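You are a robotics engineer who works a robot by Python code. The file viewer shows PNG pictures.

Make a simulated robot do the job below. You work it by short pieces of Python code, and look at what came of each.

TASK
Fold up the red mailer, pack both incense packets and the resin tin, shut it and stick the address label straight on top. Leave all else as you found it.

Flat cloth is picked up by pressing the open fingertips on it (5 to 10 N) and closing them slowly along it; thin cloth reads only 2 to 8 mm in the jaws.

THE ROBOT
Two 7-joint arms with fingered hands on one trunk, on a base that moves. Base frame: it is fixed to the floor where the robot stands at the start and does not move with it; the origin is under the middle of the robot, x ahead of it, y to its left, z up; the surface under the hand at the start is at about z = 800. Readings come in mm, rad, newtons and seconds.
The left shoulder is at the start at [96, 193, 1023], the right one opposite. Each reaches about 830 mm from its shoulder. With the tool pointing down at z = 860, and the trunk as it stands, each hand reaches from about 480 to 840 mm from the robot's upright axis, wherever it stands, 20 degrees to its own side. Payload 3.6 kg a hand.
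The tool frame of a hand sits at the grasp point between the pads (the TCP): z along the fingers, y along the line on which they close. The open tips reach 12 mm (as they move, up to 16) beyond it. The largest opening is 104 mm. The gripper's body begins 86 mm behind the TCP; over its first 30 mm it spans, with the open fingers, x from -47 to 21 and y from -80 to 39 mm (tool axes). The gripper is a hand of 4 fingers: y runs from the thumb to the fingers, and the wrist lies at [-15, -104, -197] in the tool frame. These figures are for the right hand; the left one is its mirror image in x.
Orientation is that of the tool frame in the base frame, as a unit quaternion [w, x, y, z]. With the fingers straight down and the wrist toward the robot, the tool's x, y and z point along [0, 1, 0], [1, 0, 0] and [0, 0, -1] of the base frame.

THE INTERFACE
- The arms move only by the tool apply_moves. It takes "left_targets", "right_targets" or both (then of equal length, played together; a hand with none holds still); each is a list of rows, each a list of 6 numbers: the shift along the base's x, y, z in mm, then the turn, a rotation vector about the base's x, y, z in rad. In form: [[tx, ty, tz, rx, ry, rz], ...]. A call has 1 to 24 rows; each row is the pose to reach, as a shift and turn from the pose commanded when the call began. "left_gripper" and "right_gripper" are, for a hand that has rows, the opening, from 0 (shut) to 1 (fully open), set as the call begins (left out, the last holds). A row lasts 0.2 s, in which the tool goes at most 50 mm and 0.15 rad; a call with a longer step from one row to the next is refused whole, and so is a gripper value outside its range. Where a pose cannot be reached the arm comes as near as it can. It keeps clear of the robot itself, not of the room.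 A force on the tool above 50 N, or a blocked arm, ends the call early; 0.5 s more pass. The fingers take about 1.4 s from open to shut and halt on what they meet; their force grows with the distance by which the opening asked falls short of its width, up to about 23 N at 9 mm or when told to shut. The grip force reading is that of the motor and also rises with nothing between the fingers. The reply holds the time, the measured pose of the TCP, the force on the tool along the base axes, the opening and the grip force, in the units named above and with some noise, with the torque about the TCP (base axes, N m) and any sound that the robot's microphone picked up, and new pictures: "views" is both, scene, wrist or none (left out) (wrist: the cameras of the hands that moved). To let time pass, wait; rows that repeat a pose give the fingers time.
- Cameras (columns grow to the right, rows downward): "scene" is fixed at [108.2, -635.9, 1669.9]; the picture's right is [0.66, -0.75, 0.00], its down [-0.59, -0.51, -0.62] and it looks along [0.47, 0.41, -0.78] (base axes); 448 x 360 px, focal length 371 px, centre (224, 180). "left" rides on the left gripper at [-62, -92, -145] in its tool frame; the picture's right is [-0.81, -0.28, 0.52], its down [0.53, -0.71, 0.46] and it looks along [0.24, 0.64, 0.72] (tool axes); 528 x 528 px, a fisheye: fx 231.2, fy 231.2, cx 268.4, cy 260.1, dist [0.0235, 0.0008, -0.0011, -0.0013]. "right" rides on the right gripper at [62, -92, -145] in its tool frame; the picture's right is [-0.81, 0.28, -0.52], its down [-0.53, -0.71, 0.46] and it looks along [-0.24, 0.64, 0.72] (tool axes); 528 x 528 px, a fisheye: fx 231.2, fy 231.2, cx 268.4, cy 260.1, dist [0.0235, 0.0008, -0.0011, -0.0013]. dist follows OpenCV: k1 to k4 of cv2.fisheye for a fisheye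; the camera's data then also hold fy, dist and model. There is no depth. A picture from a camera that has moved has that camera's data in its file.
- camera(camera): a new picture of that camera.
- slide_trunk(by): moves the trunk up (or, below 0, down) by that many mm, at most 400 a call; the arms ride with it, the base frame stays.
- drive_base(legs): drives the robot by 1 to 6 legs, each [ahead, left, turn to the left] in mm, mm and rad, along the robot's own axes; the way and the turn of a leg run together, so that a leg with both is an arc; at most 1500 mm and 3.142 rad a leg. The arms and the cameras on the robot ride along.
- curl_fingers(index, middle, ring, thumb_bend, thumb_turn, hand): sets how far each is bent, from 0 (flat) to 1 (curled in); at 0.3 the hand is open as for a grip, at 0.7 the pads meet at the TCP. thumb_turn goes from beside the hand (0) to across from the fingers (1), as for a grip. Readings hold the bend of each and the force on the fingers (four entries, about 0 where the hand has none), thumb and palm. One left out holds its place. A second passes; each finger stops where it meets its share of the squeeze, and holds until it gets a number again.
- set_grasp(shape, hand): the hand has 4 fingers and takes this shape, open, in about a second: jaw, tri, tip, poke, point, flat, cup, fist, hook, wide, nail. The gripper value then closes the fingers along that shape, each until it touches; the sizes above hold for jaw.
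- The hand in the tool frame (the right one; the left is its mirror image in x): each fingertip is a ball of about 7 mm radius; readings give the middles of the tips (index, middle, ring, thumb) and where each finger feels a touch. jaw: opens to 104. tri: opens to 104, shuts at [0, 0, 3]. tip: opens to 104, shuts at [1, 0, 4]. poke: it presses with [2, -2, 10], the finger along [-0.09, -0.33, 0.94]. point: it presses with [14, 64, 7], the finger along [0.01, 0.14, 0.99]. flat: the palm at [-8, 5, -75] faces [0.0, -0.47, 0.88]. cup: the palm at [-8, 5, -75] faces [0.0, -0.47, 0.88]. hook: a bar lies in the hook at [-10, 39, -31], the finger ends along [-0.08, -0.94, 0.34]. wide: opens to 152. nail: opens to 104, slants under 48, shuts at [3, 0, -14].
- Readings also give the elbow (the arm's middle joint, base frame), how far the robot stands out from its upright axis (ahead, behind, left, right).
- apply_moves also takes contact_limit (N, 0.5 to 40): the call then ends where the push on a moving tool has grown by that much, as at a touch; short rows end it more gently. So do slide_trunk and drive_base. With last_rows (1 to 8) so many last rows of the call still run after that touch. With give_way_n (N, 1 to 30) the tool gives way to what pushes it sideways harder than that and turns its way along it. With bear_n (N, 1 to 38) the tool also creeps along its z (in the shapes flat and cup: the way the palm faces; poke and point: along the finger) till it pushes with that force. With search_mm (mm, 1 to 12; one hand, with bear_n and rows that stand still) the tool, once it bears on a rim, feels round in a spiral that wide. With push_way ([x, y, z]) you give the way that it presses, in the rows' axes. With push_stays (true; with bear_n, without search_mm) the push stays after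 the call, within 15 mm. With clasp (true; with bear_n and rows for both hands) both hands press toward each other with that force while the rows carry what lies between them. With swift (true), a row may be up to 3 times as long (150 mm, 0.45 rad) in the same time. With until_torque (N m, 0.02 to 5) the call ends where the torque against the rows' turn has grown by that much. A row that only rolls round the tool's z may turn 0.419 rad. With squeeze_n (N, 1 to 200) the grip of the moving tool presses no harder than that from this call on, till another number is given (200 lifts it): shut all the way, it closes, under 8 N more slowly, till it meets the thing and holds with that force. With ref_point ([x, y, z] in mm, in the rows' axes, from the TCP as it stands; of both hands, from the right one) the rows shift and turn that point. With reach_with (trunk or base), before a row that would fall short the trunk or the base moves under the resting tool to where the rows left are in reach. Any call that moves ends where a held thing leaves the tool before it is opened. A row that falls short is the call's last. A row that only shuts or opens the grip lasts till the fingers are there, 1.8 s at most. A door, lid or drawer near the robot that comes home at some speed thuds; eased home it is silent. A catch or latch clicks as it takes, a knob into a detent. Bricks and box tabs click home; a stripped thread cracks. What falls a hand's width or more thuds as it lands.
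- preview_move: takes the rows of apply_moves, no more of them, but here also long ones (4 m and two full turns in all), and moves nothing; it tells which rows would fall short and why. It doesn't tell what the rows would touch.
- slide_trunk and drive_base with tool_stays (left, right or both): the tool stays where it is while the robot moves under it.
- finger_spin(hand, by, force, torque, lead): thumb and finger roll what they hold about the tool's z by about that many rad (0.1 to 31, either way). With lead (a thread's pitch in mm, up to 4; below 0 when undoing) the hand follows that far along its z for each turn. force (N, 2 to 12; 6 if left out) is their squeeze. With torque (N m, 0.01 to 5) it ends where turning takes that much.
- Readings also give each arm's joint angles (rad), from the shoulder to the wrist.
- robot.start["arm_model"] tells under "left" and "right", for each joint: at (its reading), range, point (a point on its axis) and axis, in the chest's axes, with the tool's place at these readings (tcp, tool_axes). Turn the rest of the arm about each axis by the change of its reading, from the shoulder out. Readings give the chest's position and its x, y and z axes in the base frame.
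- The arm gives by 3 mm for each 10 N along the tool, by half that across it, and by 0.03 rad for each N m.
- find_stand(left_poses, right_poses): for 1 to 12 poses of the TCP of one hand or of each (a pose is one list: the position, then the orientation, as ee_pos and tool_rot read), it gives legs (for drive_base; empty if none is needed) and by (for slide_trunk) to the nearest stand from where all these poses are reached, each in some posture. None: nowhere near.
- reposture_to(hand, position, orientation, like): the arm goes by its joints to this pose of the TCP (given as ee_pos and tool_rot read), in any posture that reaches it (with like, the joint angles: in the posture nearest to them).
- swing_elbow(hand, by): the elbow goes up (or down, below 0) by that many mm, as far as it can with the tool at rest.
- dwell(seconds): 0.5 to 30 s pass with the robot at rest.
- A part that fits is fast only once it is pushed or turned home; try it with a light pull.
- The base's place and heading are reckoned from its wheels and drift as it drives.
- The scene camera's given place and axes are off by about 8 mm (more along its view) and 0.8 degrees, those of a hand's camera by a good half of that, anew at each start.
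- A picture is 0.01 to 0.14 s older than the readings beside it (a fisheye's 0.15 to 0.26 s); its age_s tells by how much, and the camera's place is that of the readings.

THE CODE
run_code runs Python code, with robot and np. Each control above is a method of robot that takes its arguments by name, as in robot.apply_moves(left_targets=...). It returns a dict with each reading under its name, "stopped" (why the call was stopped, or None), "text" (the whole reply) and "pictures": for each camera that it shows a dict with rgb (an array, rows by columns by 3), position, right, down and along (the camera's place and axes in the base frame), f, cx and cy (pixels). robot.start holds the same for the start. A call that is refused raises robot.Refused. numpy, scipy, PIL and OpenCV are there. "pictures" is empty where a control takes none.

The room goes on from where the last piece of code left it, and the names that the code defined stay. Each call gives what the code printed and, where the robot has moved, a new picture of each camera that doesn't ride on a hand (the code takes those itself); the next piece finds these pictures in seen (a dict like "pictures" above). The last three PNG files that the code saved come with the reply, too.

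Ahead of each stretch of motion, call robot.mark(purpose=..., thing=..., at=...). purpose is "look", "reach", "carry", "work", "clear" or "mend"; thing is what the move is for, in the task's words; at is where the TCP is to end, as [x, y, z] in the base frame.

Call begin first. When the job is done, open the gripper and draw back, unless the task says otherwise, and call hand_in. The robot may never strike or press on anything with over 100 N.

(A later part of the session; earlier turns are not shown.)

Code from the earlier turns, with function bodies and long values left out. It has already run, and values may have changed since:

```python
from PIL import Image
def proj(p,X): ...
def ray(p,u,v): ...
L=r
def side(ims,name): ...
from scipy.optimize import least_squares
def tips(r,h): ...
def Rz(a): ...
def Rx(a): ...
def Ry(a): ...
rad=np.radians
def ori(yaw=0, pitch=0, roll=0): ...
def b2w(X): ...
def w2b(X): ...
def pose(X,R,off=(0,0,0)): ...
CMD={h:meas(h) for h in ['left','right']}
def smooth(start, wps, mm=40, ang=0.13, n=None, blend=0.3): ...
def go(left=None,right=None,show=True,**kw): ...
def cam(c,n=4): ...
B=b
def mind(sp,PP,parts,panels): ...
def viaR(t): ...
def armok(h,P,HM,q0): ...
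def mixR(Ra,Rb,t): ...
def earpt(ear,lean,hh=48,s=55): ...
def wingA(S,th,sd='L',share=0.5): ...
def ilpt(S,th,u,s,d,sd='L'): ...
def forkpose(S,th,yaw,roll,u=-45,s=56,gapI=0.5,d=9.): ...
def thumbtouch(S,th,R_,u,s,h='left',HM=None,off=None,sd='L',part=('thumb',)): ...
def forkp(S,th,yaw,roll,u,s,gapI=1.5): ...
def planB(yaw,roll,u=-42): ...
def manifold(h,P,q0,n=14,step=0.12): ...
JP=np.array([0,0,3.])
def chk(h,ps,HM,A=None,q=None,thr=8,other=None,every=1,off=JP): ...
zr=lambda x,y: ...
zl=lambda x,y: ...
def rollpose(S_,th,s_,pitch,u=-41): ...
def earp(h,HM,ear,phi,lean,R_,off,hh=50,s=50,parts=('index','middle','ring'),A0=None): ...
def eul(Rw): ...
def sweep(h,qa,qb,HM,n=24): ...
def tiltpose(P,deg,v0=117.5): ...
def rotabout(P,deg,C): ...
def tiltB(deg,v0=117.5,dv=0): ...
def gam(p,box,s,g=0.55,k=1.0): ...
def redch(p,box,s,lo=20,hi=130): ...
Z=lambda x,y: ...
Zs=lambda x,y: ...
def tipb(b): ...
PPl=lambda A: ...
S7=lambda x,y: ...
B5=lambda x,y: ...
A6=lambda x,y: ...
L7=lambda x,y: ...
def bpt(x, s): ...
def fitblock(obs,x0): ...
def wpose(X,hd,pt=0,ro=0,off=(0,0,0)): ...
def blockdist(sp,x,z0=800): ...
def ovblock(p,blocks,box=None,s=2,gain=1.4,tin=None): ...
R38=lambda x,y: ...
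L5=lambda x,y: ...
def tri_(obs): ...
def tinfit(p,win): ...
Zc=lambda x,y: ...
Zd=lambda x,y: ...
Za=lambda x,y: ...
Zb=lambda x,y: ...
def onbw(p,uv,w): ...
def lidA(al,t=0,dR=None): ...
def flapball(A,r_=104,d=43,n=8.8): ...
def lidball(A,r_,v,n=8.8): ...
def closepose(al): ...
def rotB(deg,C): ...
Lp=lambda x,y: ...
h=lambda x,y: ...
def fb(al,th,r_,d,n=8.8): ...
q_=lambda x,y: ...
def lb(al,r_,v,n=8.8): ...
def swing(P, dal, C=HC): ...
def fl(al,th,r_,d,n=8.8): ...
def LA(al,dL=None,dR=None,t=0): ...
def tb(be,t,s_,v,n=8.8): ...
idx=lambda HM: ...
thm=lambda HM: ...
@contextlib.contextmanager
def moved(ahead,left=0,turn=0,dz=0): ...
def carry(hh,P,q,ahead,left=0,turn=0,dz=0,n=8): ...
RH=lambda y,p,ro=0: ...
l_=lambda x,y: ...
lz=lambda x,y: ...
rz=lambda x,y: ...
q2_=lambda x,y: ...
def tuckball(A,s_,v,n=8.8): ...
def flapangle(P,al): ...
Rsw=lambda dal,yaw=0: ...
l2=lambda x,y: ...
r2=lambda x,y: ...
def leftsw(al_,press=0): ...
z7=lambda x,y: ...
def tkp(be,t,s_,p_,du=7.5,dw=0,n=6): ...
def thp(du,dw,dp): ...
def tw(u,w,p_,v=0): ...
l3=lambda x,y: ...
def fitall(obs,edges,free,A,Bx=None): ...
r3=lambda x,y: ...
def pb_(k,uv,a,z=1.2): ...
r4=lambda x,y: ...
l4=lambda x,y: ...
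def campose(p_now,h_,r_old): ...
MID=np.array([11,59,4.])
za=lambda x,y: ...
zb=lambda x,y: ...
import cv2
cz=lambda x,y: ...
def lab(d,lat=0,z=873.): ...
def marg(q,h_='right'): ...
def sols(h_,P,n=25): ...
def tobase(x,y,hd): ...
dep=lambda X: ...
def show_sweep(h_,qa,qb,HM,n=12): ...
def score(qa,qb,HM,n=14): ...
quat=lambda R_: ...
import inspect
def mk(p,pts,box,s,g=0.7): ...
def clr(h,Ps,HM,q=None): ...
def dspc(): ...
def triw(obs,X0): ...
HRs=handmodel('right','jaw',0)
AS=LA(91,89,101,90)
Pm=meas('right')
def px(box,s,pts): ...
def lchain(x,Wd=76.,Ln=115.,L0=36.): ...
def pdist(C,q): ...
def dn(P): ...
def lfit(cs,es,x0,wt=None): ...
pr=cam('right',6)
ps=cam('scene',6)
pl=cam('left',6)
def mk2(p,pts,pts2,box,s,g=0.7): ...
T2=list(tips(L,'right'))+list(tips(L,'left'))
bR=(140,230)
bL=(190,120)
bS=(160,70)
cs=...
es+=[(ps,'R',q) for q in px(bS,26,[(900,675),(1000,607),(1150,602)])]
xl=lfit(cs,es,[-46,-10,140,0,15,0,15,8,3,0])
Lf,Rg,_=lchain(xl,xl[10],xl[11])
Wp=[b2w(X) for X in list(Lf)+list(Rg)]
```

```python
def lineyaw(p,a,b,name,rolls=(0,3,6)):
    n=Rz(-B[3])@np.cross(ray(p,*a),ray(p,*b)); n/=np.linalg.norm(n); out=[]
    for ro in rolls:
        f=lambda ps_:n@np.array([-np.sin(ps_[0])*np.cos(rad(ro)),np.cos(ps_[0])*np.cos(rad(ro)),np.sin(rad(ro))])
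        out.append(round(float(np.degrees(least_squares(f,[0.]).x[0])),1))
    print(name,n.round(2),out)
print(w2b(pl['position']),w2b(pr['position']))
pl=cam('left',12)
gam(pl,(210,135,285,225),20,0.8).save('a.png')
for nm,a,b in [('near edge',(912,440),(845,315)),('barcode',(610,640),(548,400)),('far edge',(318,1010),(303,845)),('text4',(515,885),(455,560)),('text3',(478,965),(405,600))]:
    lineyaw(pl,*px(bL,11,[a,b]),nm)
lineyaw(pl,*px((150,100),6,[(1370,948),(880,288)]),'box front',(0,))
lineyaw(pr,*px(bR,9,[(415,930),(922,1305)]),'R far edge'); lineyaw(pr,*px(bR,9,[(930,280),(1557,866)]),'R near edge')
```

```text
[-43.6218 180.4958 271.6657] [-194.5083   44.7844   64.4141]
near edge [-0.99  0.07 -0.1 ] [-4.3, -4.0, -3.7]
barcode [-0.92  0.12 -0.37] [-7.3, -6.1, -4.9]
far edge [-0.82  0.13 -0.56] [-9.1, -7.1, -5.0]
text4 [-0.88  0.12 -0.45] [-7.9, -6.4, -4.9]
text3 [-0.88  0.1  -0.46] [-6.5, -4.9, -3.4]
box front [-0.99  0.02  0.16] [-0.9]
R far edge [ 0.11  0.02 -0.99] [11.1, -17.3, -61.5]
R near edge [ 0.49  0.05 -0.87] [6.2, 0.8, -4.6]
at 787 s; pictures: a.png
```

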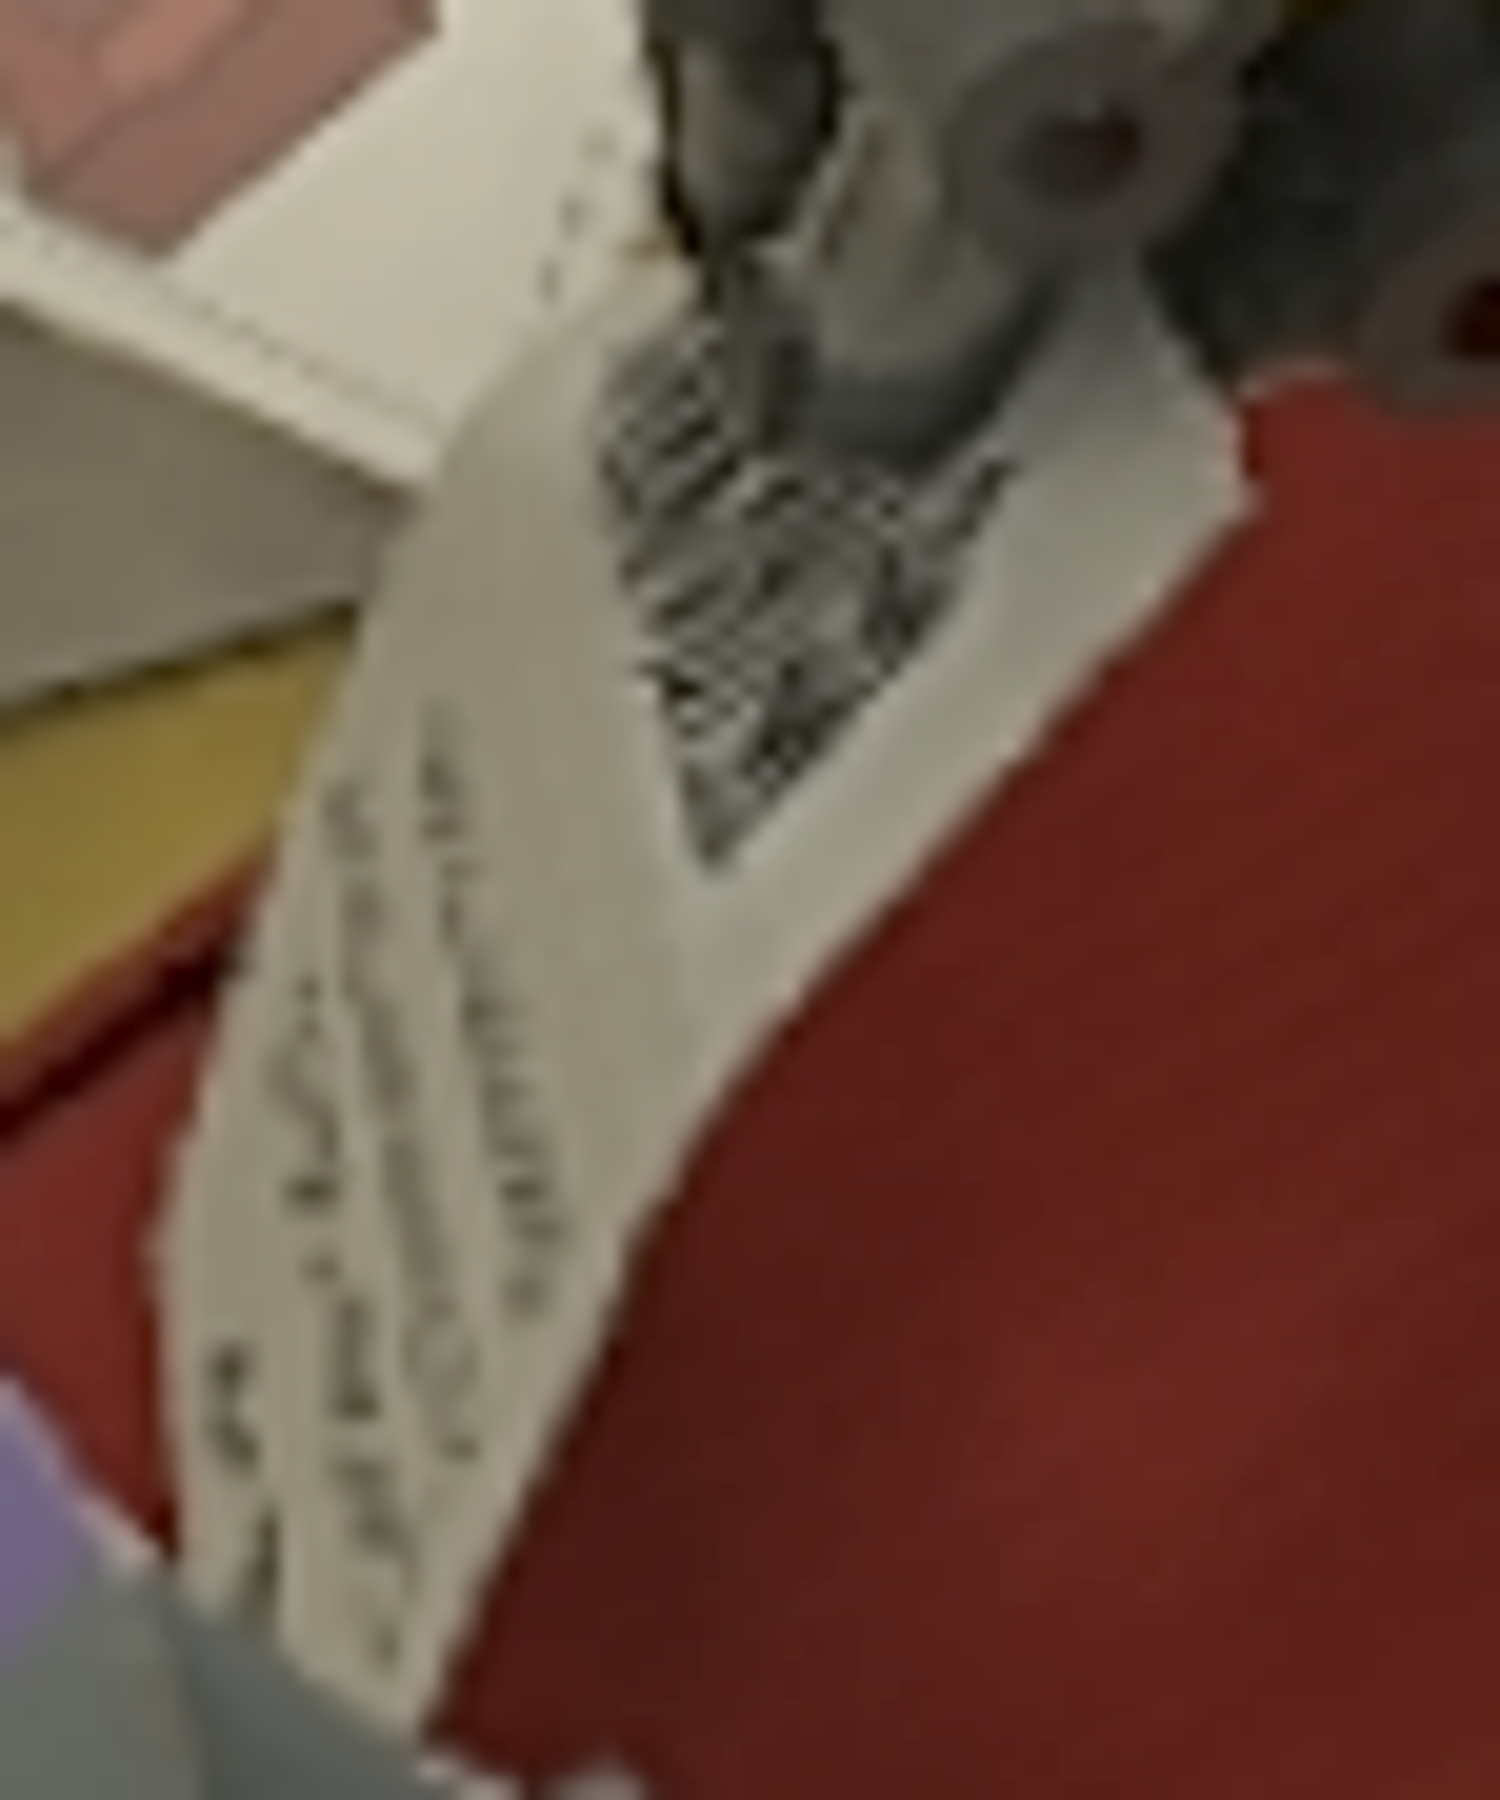

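```python
C0=CMD['right']; FC2=C0[1].T@(b2w((Lf[-1]+Rg[-1])/2)-C0[0]); print(FC2)
H2=pose((56,-16,84),ori(5,80,-12),FC2); print(w2b(H2[0]))
clr('right',[H2],HRs)
r=go(right=smooth(C0,[H2],n=4)+[H2])
pr=cam('right',8); ps=cam('scene',6); pl=cam('left',10)
gam(pr,(140,230,330,400),9,0.55).save('a.png')
gam(ps,(160,70,220,110),26,0.7).save('b.png')
gam(pl,(205,135,305,235),18,0.8).save('c.png')
```

```text
[ -4.3612 -37.0217  93.6023]
[-30.7522  -8.306  134.6545]
0 [725.  80. 935.] e 0 [ 0.6  0.2 -0.4  1.8 -0.1  0.2  0. ] {'wrist/ctr': 15, 'forearm/ctr': 29}
t=788.5 stopped=None
 left: box=[ 15.1 127.3 124.7] err=[ 0.1  0.1 -0.5] rerr=0.012 F=[-0.5  0.2  0. ] T=[0.01, -0.02, 0.02] gap=102.1 ff=[0.1, 0.0, 0.0, 0.0, 0.0, 0.0]
   tips=[[10.3, 68.5, 112.2], [27.8, 70.8, 111.9], [43.1, 70.9, 113.7], [14.0, 187.0, 132.3]] q=[2.01, 0.69, -1.44, 1.42, 1.75, -1.23, -0.57] elb=[-145.  423.  320.]
 right: box=[-33.2  -6.3 136.3] err=[-2.5  2.   1.6] rerr=0.006 F=[-0.2  0.5  0. ] T=[0.0, -0.01, 0.0] gap=0.0 ff=[10.0, 7.7, 0.0, 0.0, 17.8, 0.1]
   tips=[[-29.3, -1.3, 140.5], [-27.9, -15.3, 142.2], [-32.9, -32.7, 144.0], [-30.9, -7.4, 133.8]] q=[0.57, 0.15, -0.38, 1.83, -0.08, 0.23, 0.03] elb=[-528.  -87.   30.]
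 | right_touch: [[4.9, 3.3, 3.3], [-9.1, 0.5, 3.4], -, [-0.9, 0.8, 2.0]]
at 789 s; pictures: scene, a.png, b.png, c.png
```

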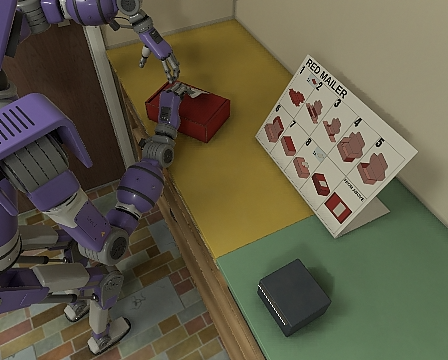

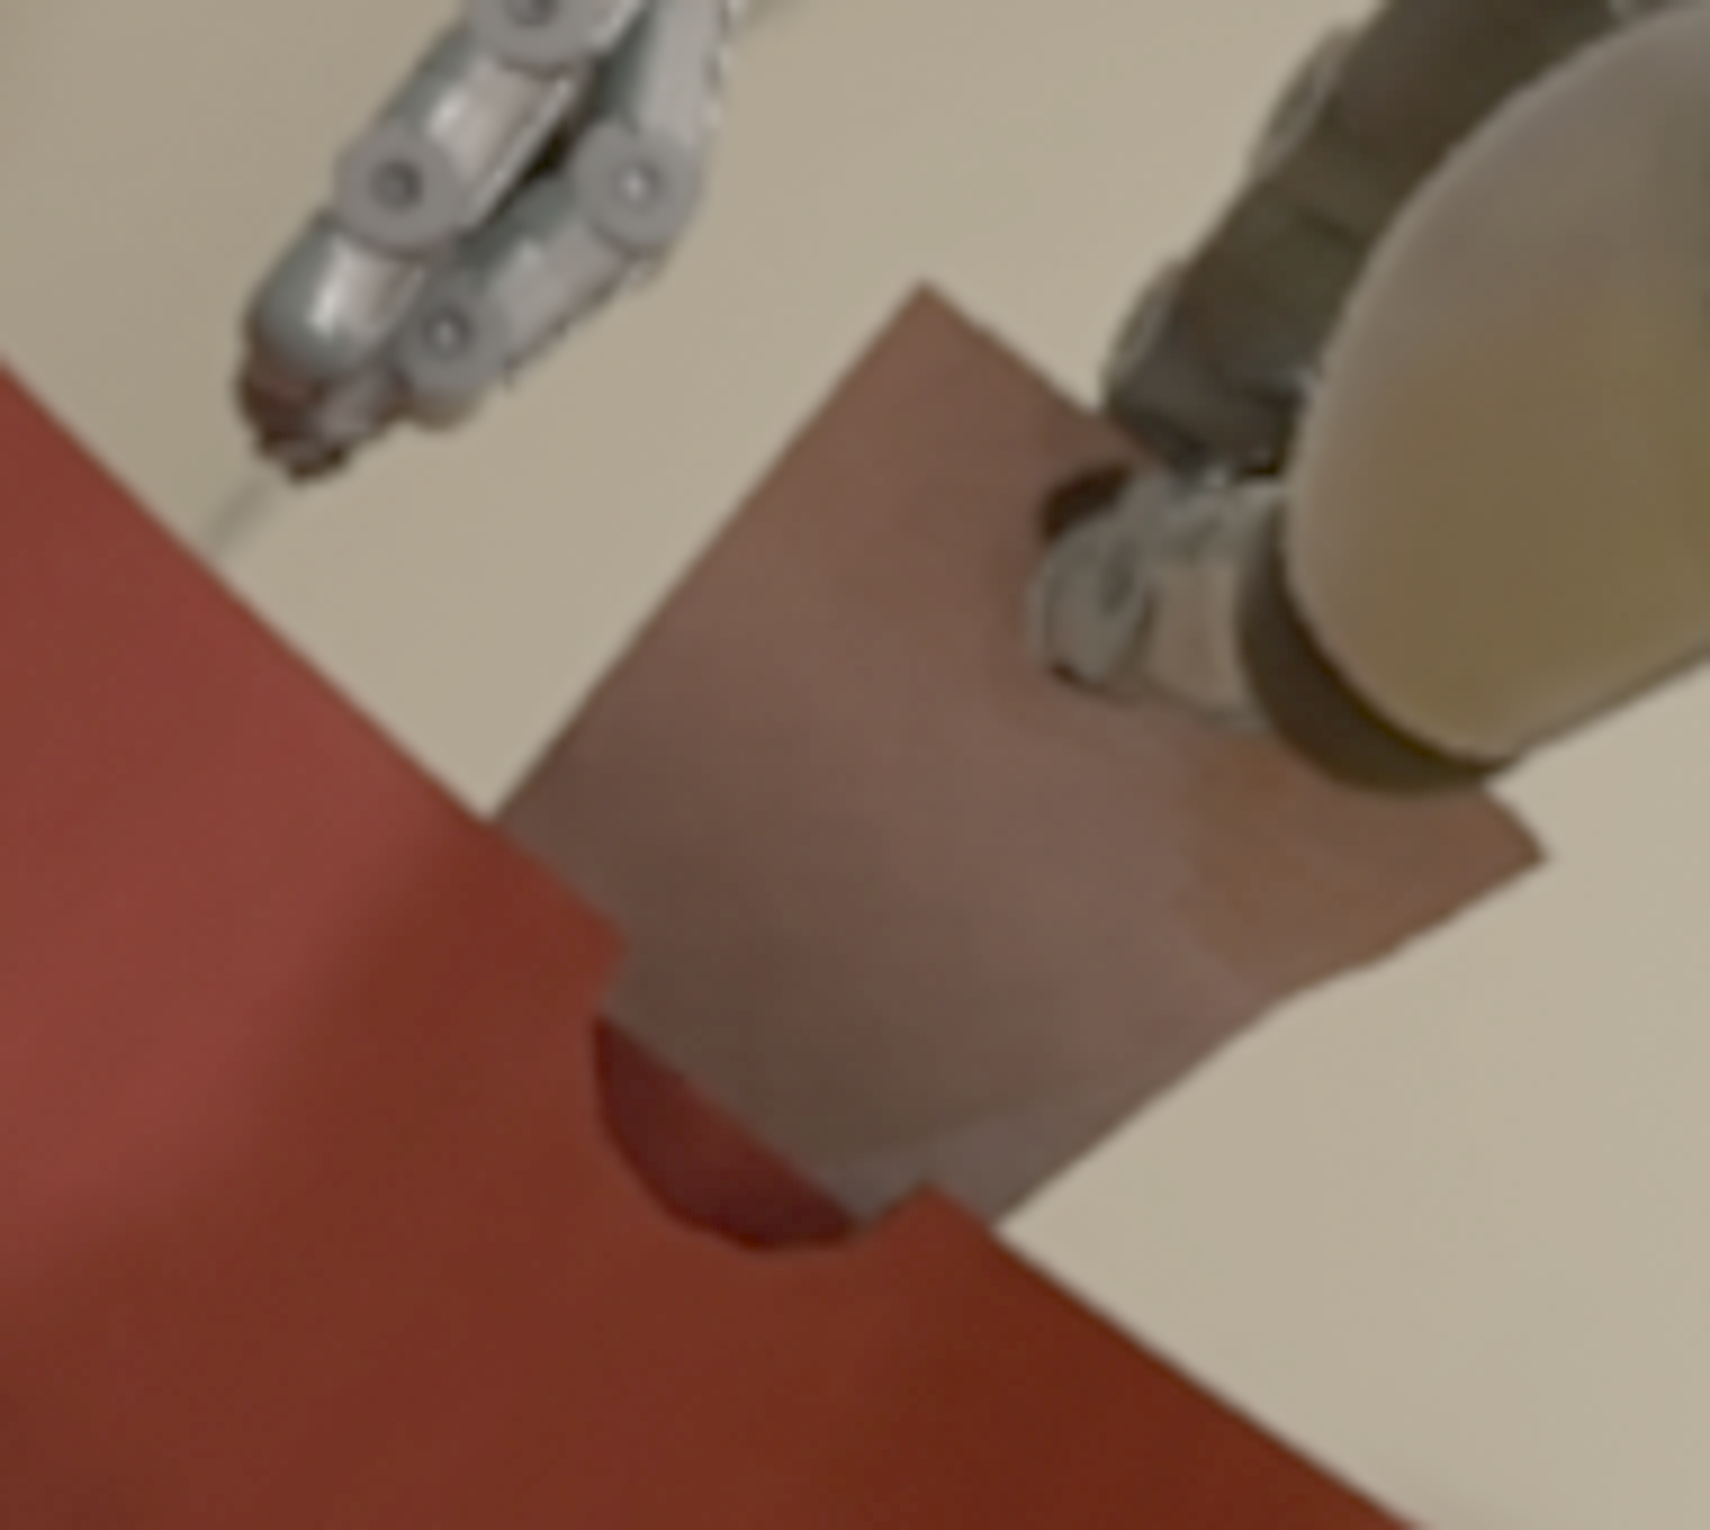

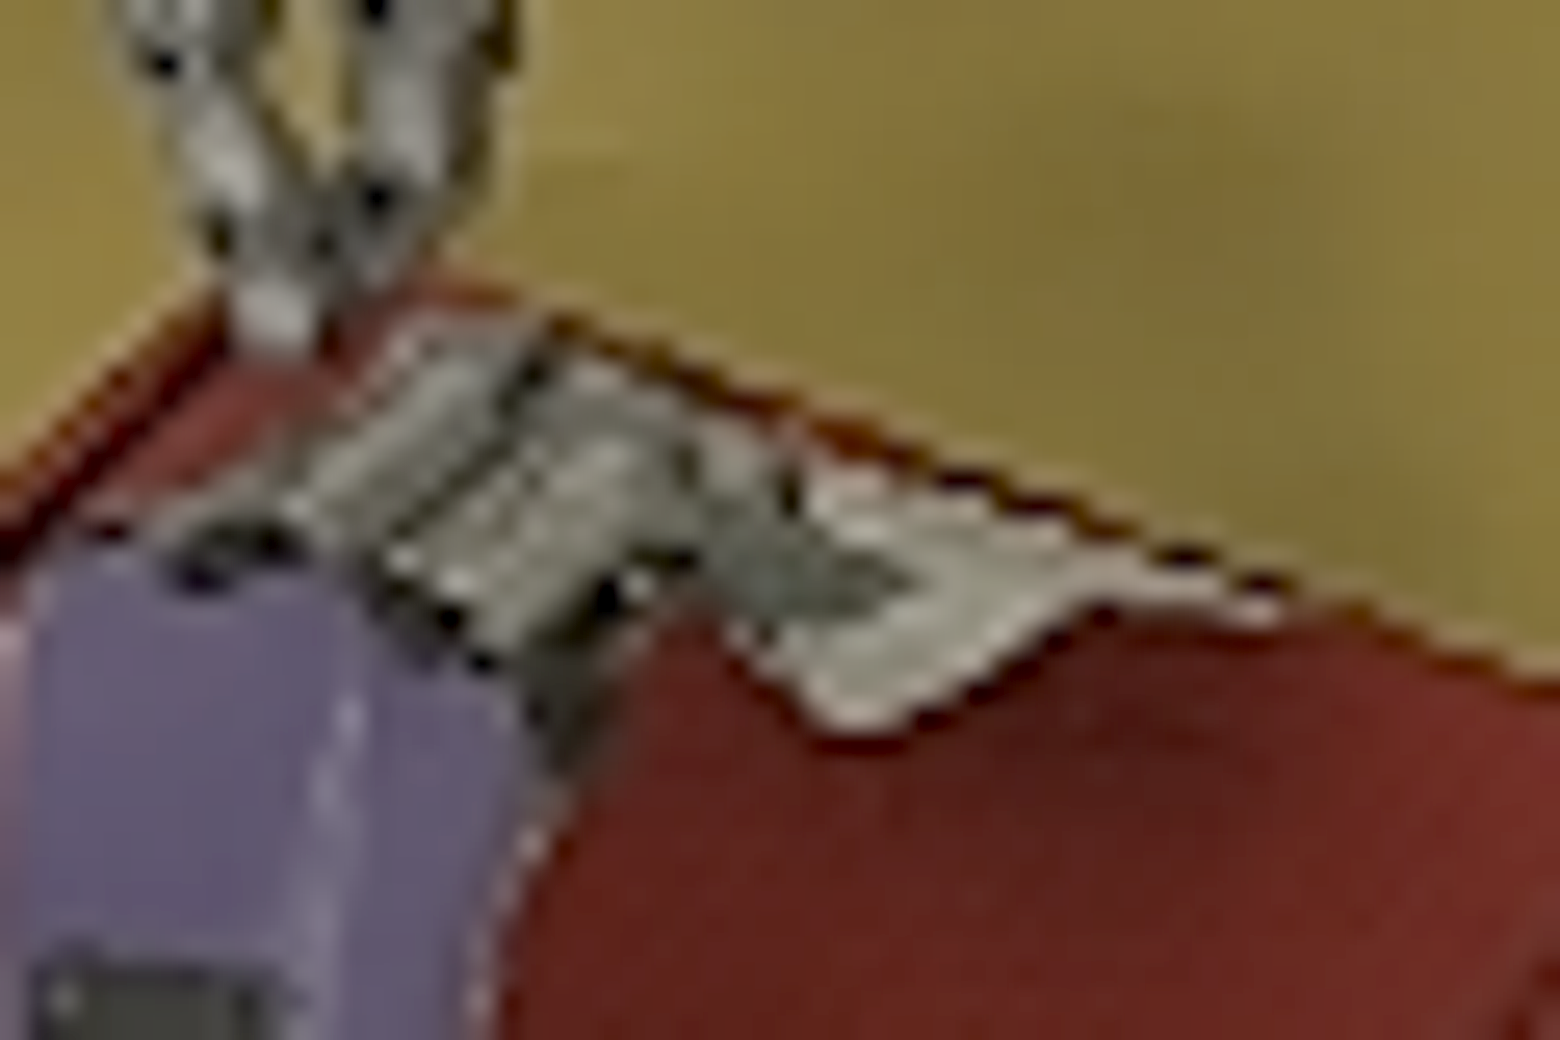

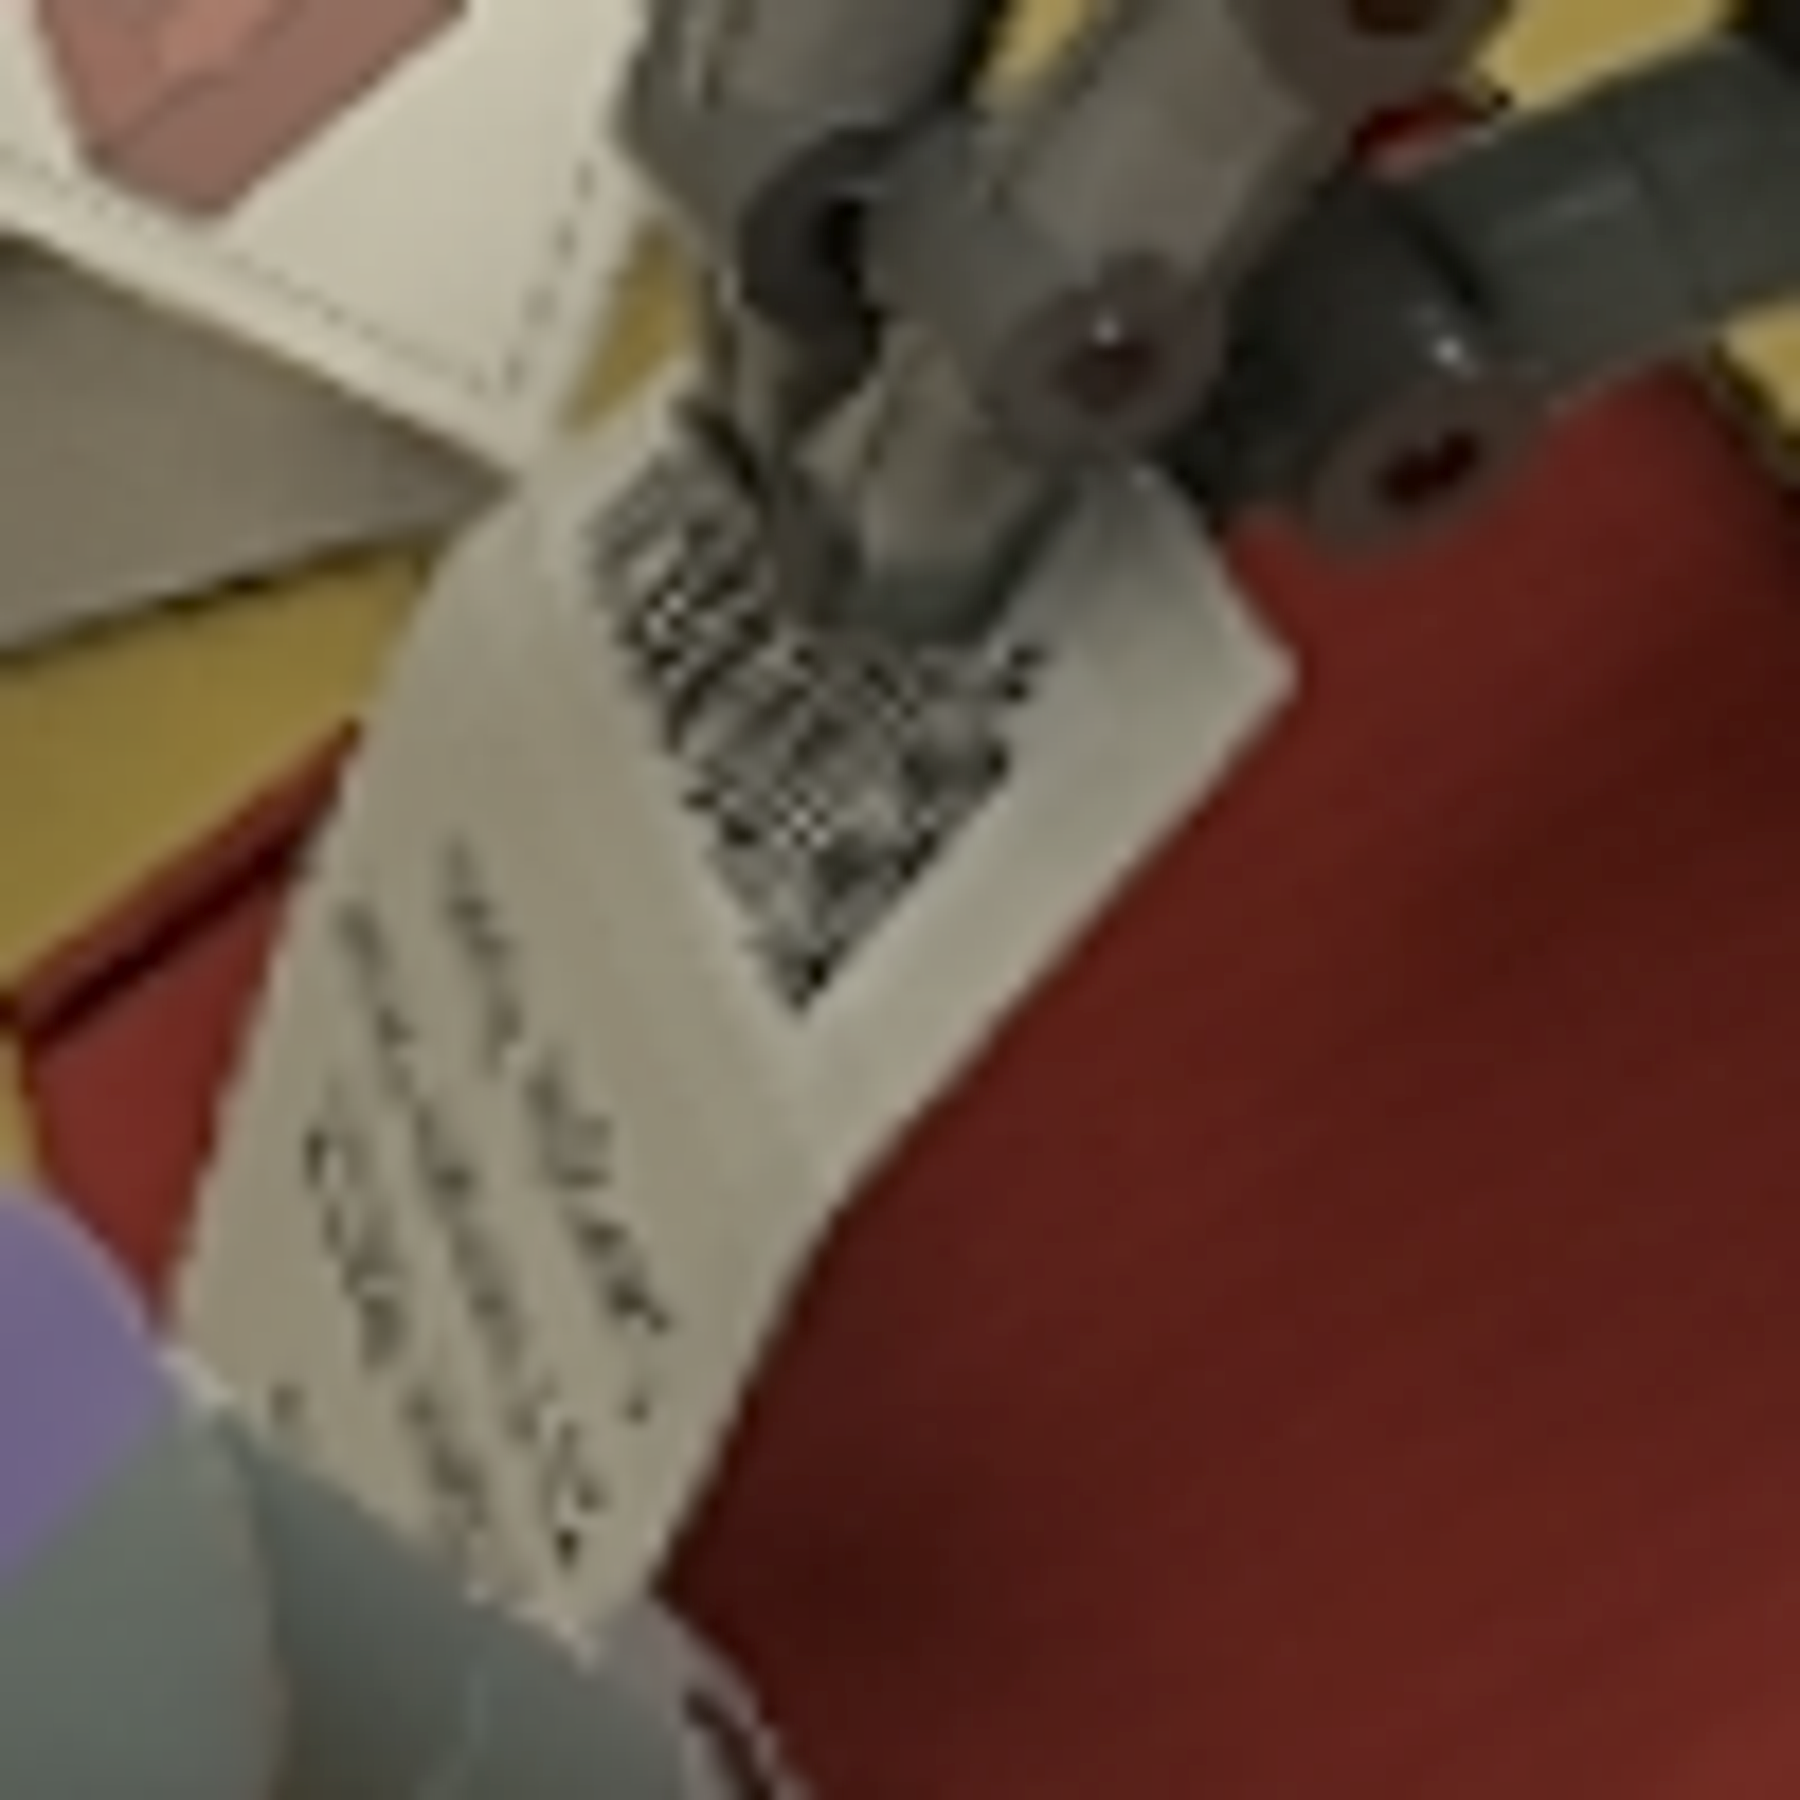

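```python
bL2=(205,135)
for nm,a,b in [('near edge',(1305,675),(1175,480)),('barcode',(795,1015),(585,545)),('text4',(645,1330),(450,850)),('text3',(575,1500),(350,910))]:
    lineyaw(pl,*px(bL2,18,[a,b]),nm,(-3,0,2,4))
lineyaw(pl,*px((150,100),6,[(1370,948),(880,288)]),'box front',(0,))
cs=[(pr,k,q) for k,q in zip(['NL','NR'],px(bR,9,[(922,280),(1552,857)]))]+[(pl,'NL',px(bL2,18,[(1305,675)])[0])]+[(ps,k,q) for k,q in zip(['NR','FR'],px(bS,26,[(865,745),(1310,620)]))]
es=[(pr,'L',q) for q in px(bR,9,[(800,425),(650,610),(492,815)])]+[(pr,'R',q) for q in px(bR,9,[(1440,922),(1300,995),(1150,1105),(995,1225)])]
es+=[(pl,'L',q) for q in px(bL2,18,[(1100,910),(900,1135),(810,1260),(650,1590)])]+[(pl,'R',q) for q in px(bL2,18,[(620,400),(450,545),(350,750),(280,930),(170,1320)])]
es+=[(ps,'R',q) for q in px(bS,26,[(980,690),(1100,610)])]
xl2=lfit(cs,es,xl[:10]+[4,0,-8,5,0,-4,0,0,0,0])
lineyaw(pr,*px(bR,9,[(922,280),(1552,857)]),'R near edge',(0,1,2,3,4))
for pt,u,w in [(76,-36,122),(72,-40,110),(70,-42,102),(66,-41,100),(62,-40,98)]:
    P=pose((u,-10,w),ori(4,pt,-12),JP); print(pt,w); clr('right',[P],HRs); chk('right',[P],HRs,AS,thr=15)
```

```text
near edge [-1.    0.   -0.02] [-0.2, -0.2, -0.1, -0.1]
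barcode [-0.97  0.01 -0.25] [-1.5, -0.7, -0.2, 0.4]
text4 [-0.95 -0.01 -0.32] [-0.5, 0.5, 1.2, 1.9]
text3 [-0.93 -0.01 -0.35] [-0.3, 0.8, 1.6, 2.3]
box front [-0.99  0.02  0.16] [-0.9]
x [-40.8 -13.2 135.2  -1.1  17.3   1.3   8.4  23.9  -9.5 -14.1  75.1 114.9  -0.2   1.1   0.1  -1.1  -0.1   0.7]
sd [0.9 0.8 0.8 0.4 1.  0.4 2.2 4.8 7.2 2.  0.5 1.  0.8 0.9 0.9 0.7 0.4 0.4]
res [-0.4  0.3  1.  -0.3  0.1  0.6 -0.  -0.3  0.2  0.4  0.2 -0.  -0.5  0.2  0.7 -1.1 -0.2 -0.1 -0.4 -0.3  0.  -0.8  1.7 -0.7  0.4 -0.2  0.5 -0.2 -0.5 -0.1 -0.7 -0.1  0.5  0.1 -0.5 -0.1  0.3]
L [[-40.1, 24.3, 136.1], [-5.7, 23.9, 125.4], [16.6, 23.6, 111.2], [31.3, 22.6, 89.2], [49.5, 21.9, 69.9]]
R [[-41.5, -50.7, 134.4], [-7.2, -51.2, 123.7], [17.9, -51.3, 115.0], [37.2, -51.8, 97.0], [59.3, -51.5, 82.4]]
far edge yaw 7.62 roll -9.56
R near edge [ 0.48  0.02 -0.87] [2.9, 1.1, -0.7, -2.5, -4.3]
76 122
0 [718.  77. 923.] e 0 [ 0.5  0.1 -0.4  1.9 -0.1  0.1  0. ] {'wrist/ctr': 22}
  0 [-36. -10. 122.] e 0 [ 0.5  0.1 -0.4  1.9 -0.1  0.1  0. ]   
72 110
0 [714.  76. 911.] e 0 [ 0.5  0.1 -0.4  1.9 -0.1  0.1  0. ] {'wrist/ctr': 28}
  0 [-40. -10. 110.] e 0 [ 0.5  0.1 -0.4  1.9 -0.1  0.1  0. ]   
70 102
0 [712.  75. 903.] e 0 [ 0.5  0.1 -0.4  1.9 -0.1  0.   0. ] {'wrist/ctr': 30}
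  0 [-42. -10. 102.] e 0 [ 0.5  0.1 -0.4  1.9 -0.1  0.   0. ]  thumb-F:10 thumb-lid:10 thumb-tuck:11 
66 100
0 [713.  76. 901.] e 0 [ 0.5  0.1 -0.4  2.  -0.1 -0.1  0. ] {}
  0 [-41. -10. 100.] e 0 [ 0.5  0.1 -0.4  2.  -0.1 -0.1  0. ]  thumb-F:10 thumb-lid:10 thumb-tuck:11 
62 98
0 [714.  76. 899.] e 0 [ 0.5  0.1 -0.4  2.  -0.1 -0.2  0. ] {}
  0 [-40. -10.  98.] e 0 [ 0.5  0.1 -0.4  2.  -0.1 -0.2  0. ]  thumb-F:10 thumb-lid:10 thumb-tuck:10
at 789 s; pictures: none, as the robot has not moved
```

```python
C0=CMD['right']; J0=w2b(C0[0]+C0[1]@JP); R0=Rz(-B[3])@C0[1]; print(J0)
def RP(u,w,d): return pose((u,J0[1],w),Ry(rad(d))@R0,JP)
pathR=[RP(J0[0],129,0),RP(J0[0]-0.5,124,0.5),RP(-32,119,2),RP(-35.5,114,4),RP(-38.5,109.5,6),RP(-40.5,105.5,8.5),RP(-42,102.5,10.5),RP(-42.5,100,12),RP(-42.5,100,12)]
RLp=ori(-88,-9,0)
pathL=[pose((u,v,w),RLp,MID) for u,v,w in [(28,68,112),(28,63,113),(28.5,55,114),(29,44,115),(29.5,31,115),(30,16,114),(30.5,2,112),(31,-10,108),(31,-15,103)]]
clr('right',pathR[::2],HRs); chk('right',pathR[-1:],HRs,AS,thr=15)
robot.mark(purpose='carry',thing='address label',at=[float(x) for x in pathR[-1][0].round(0)])
r=go(left=pathL,right=pathR)
pr=cam('right',6); ps=cam('scene',6); pl=cam('left',8)
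gam(pr,(100,180,360,420),5,0.55).save('a.png')
gam(ps,(140,60,240,150),15,0.7).save('b.png')
gam(pl,(190,130,390,330),8,0.8).save('c.png')
```

```text
[-27.7995  -8.1564 134.1449]
0 [725.  80. 930.] e 0 [ 0.6  0.2 -0.4  1.8 -0.1  0.3  0. ] {'wrist/ctr': 10, 'cam/ctr': 32, 'forearm/ctr': 27}
1 [721.  79. 920.] e 0 [ 0.6  0.2 -0.4  1.8 -0.1  0.2  0. ] {'wrist/ctr': 9, 'cam/ctr': 33, 'forearm/ctr': 30}
2 [715.  78. 910.] e 0 [ 0.5  0.2 -0.4  1.9 -0.1  0.1  0.1] {'wrist/ctr': 18}
3 [712.  77. 904.] e 0 [ 0.5  0.2 -0.4  1.9 -0.1  0.   0.1] {'wrist/ctr': 29}
4 [711.  77. 901.] e 0 [ 0.5  0.2 -0.4  1.9 -0.1 -0.   0.1] {'wrist/ctr': 32}
  0 [-43.  -8. 100.] e 0 [ 0.5  0.2 -0.4  1.9 -0.1 -0.   0.1]  thumb-F:9 thumb-lid:9 thumb-tuck:10 
t=790.8 stopped=None
 left: box=[ 18.7  40.3 116.2] err=[ 0.7 -2.   0. ] rerr=0.012 F=[-0.5  0.5  0.2] T=[0.04, -0.06, 0.03] gap=102.1 ff=[0.0, 0.0, 0.1, 0.1, 0.0, 0.1]
   tips=[[13.9, -18.5, 103.7], [31.4, -16.2, 103.4], [46.8, -16.1, 105.2], [17.6, 100.0, 123.8]] q=[2.0, 0.44, -1.43, 1.21, 1.69, -1.21, -0.53] elb=[-134.  346.  316.]
 right: box=[-48.6  -7.1 101.7] err=[-3.3  1.2  0.6] rerr=0.008 F=[0.5 0.3 0.6] T=[0.0, 0.01, -0.02] gap=0.0 ff=[10.4, 9.4, 0.0, 0.1, 15.1, 0.0]
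   tips=[[-45.0, 0.7, 102.1], [-42.2, -16.0, 106.4], [-45.9, -32.3, 109.6], [-47.0, -9.7, 100.2]] q=[0.52, 0.21, -0.4, 1.94, -0.06, -0.02, 0.06] elb=[-548.  -98.   33.]
 | right_touch: [[2.2, 2.1, 2.5], [-7.1, 1.0, 2.8], -, [-2.5, 0.0, 0.7]]
at 791 s; pictures: scene, a.png, b.png, c.png
```

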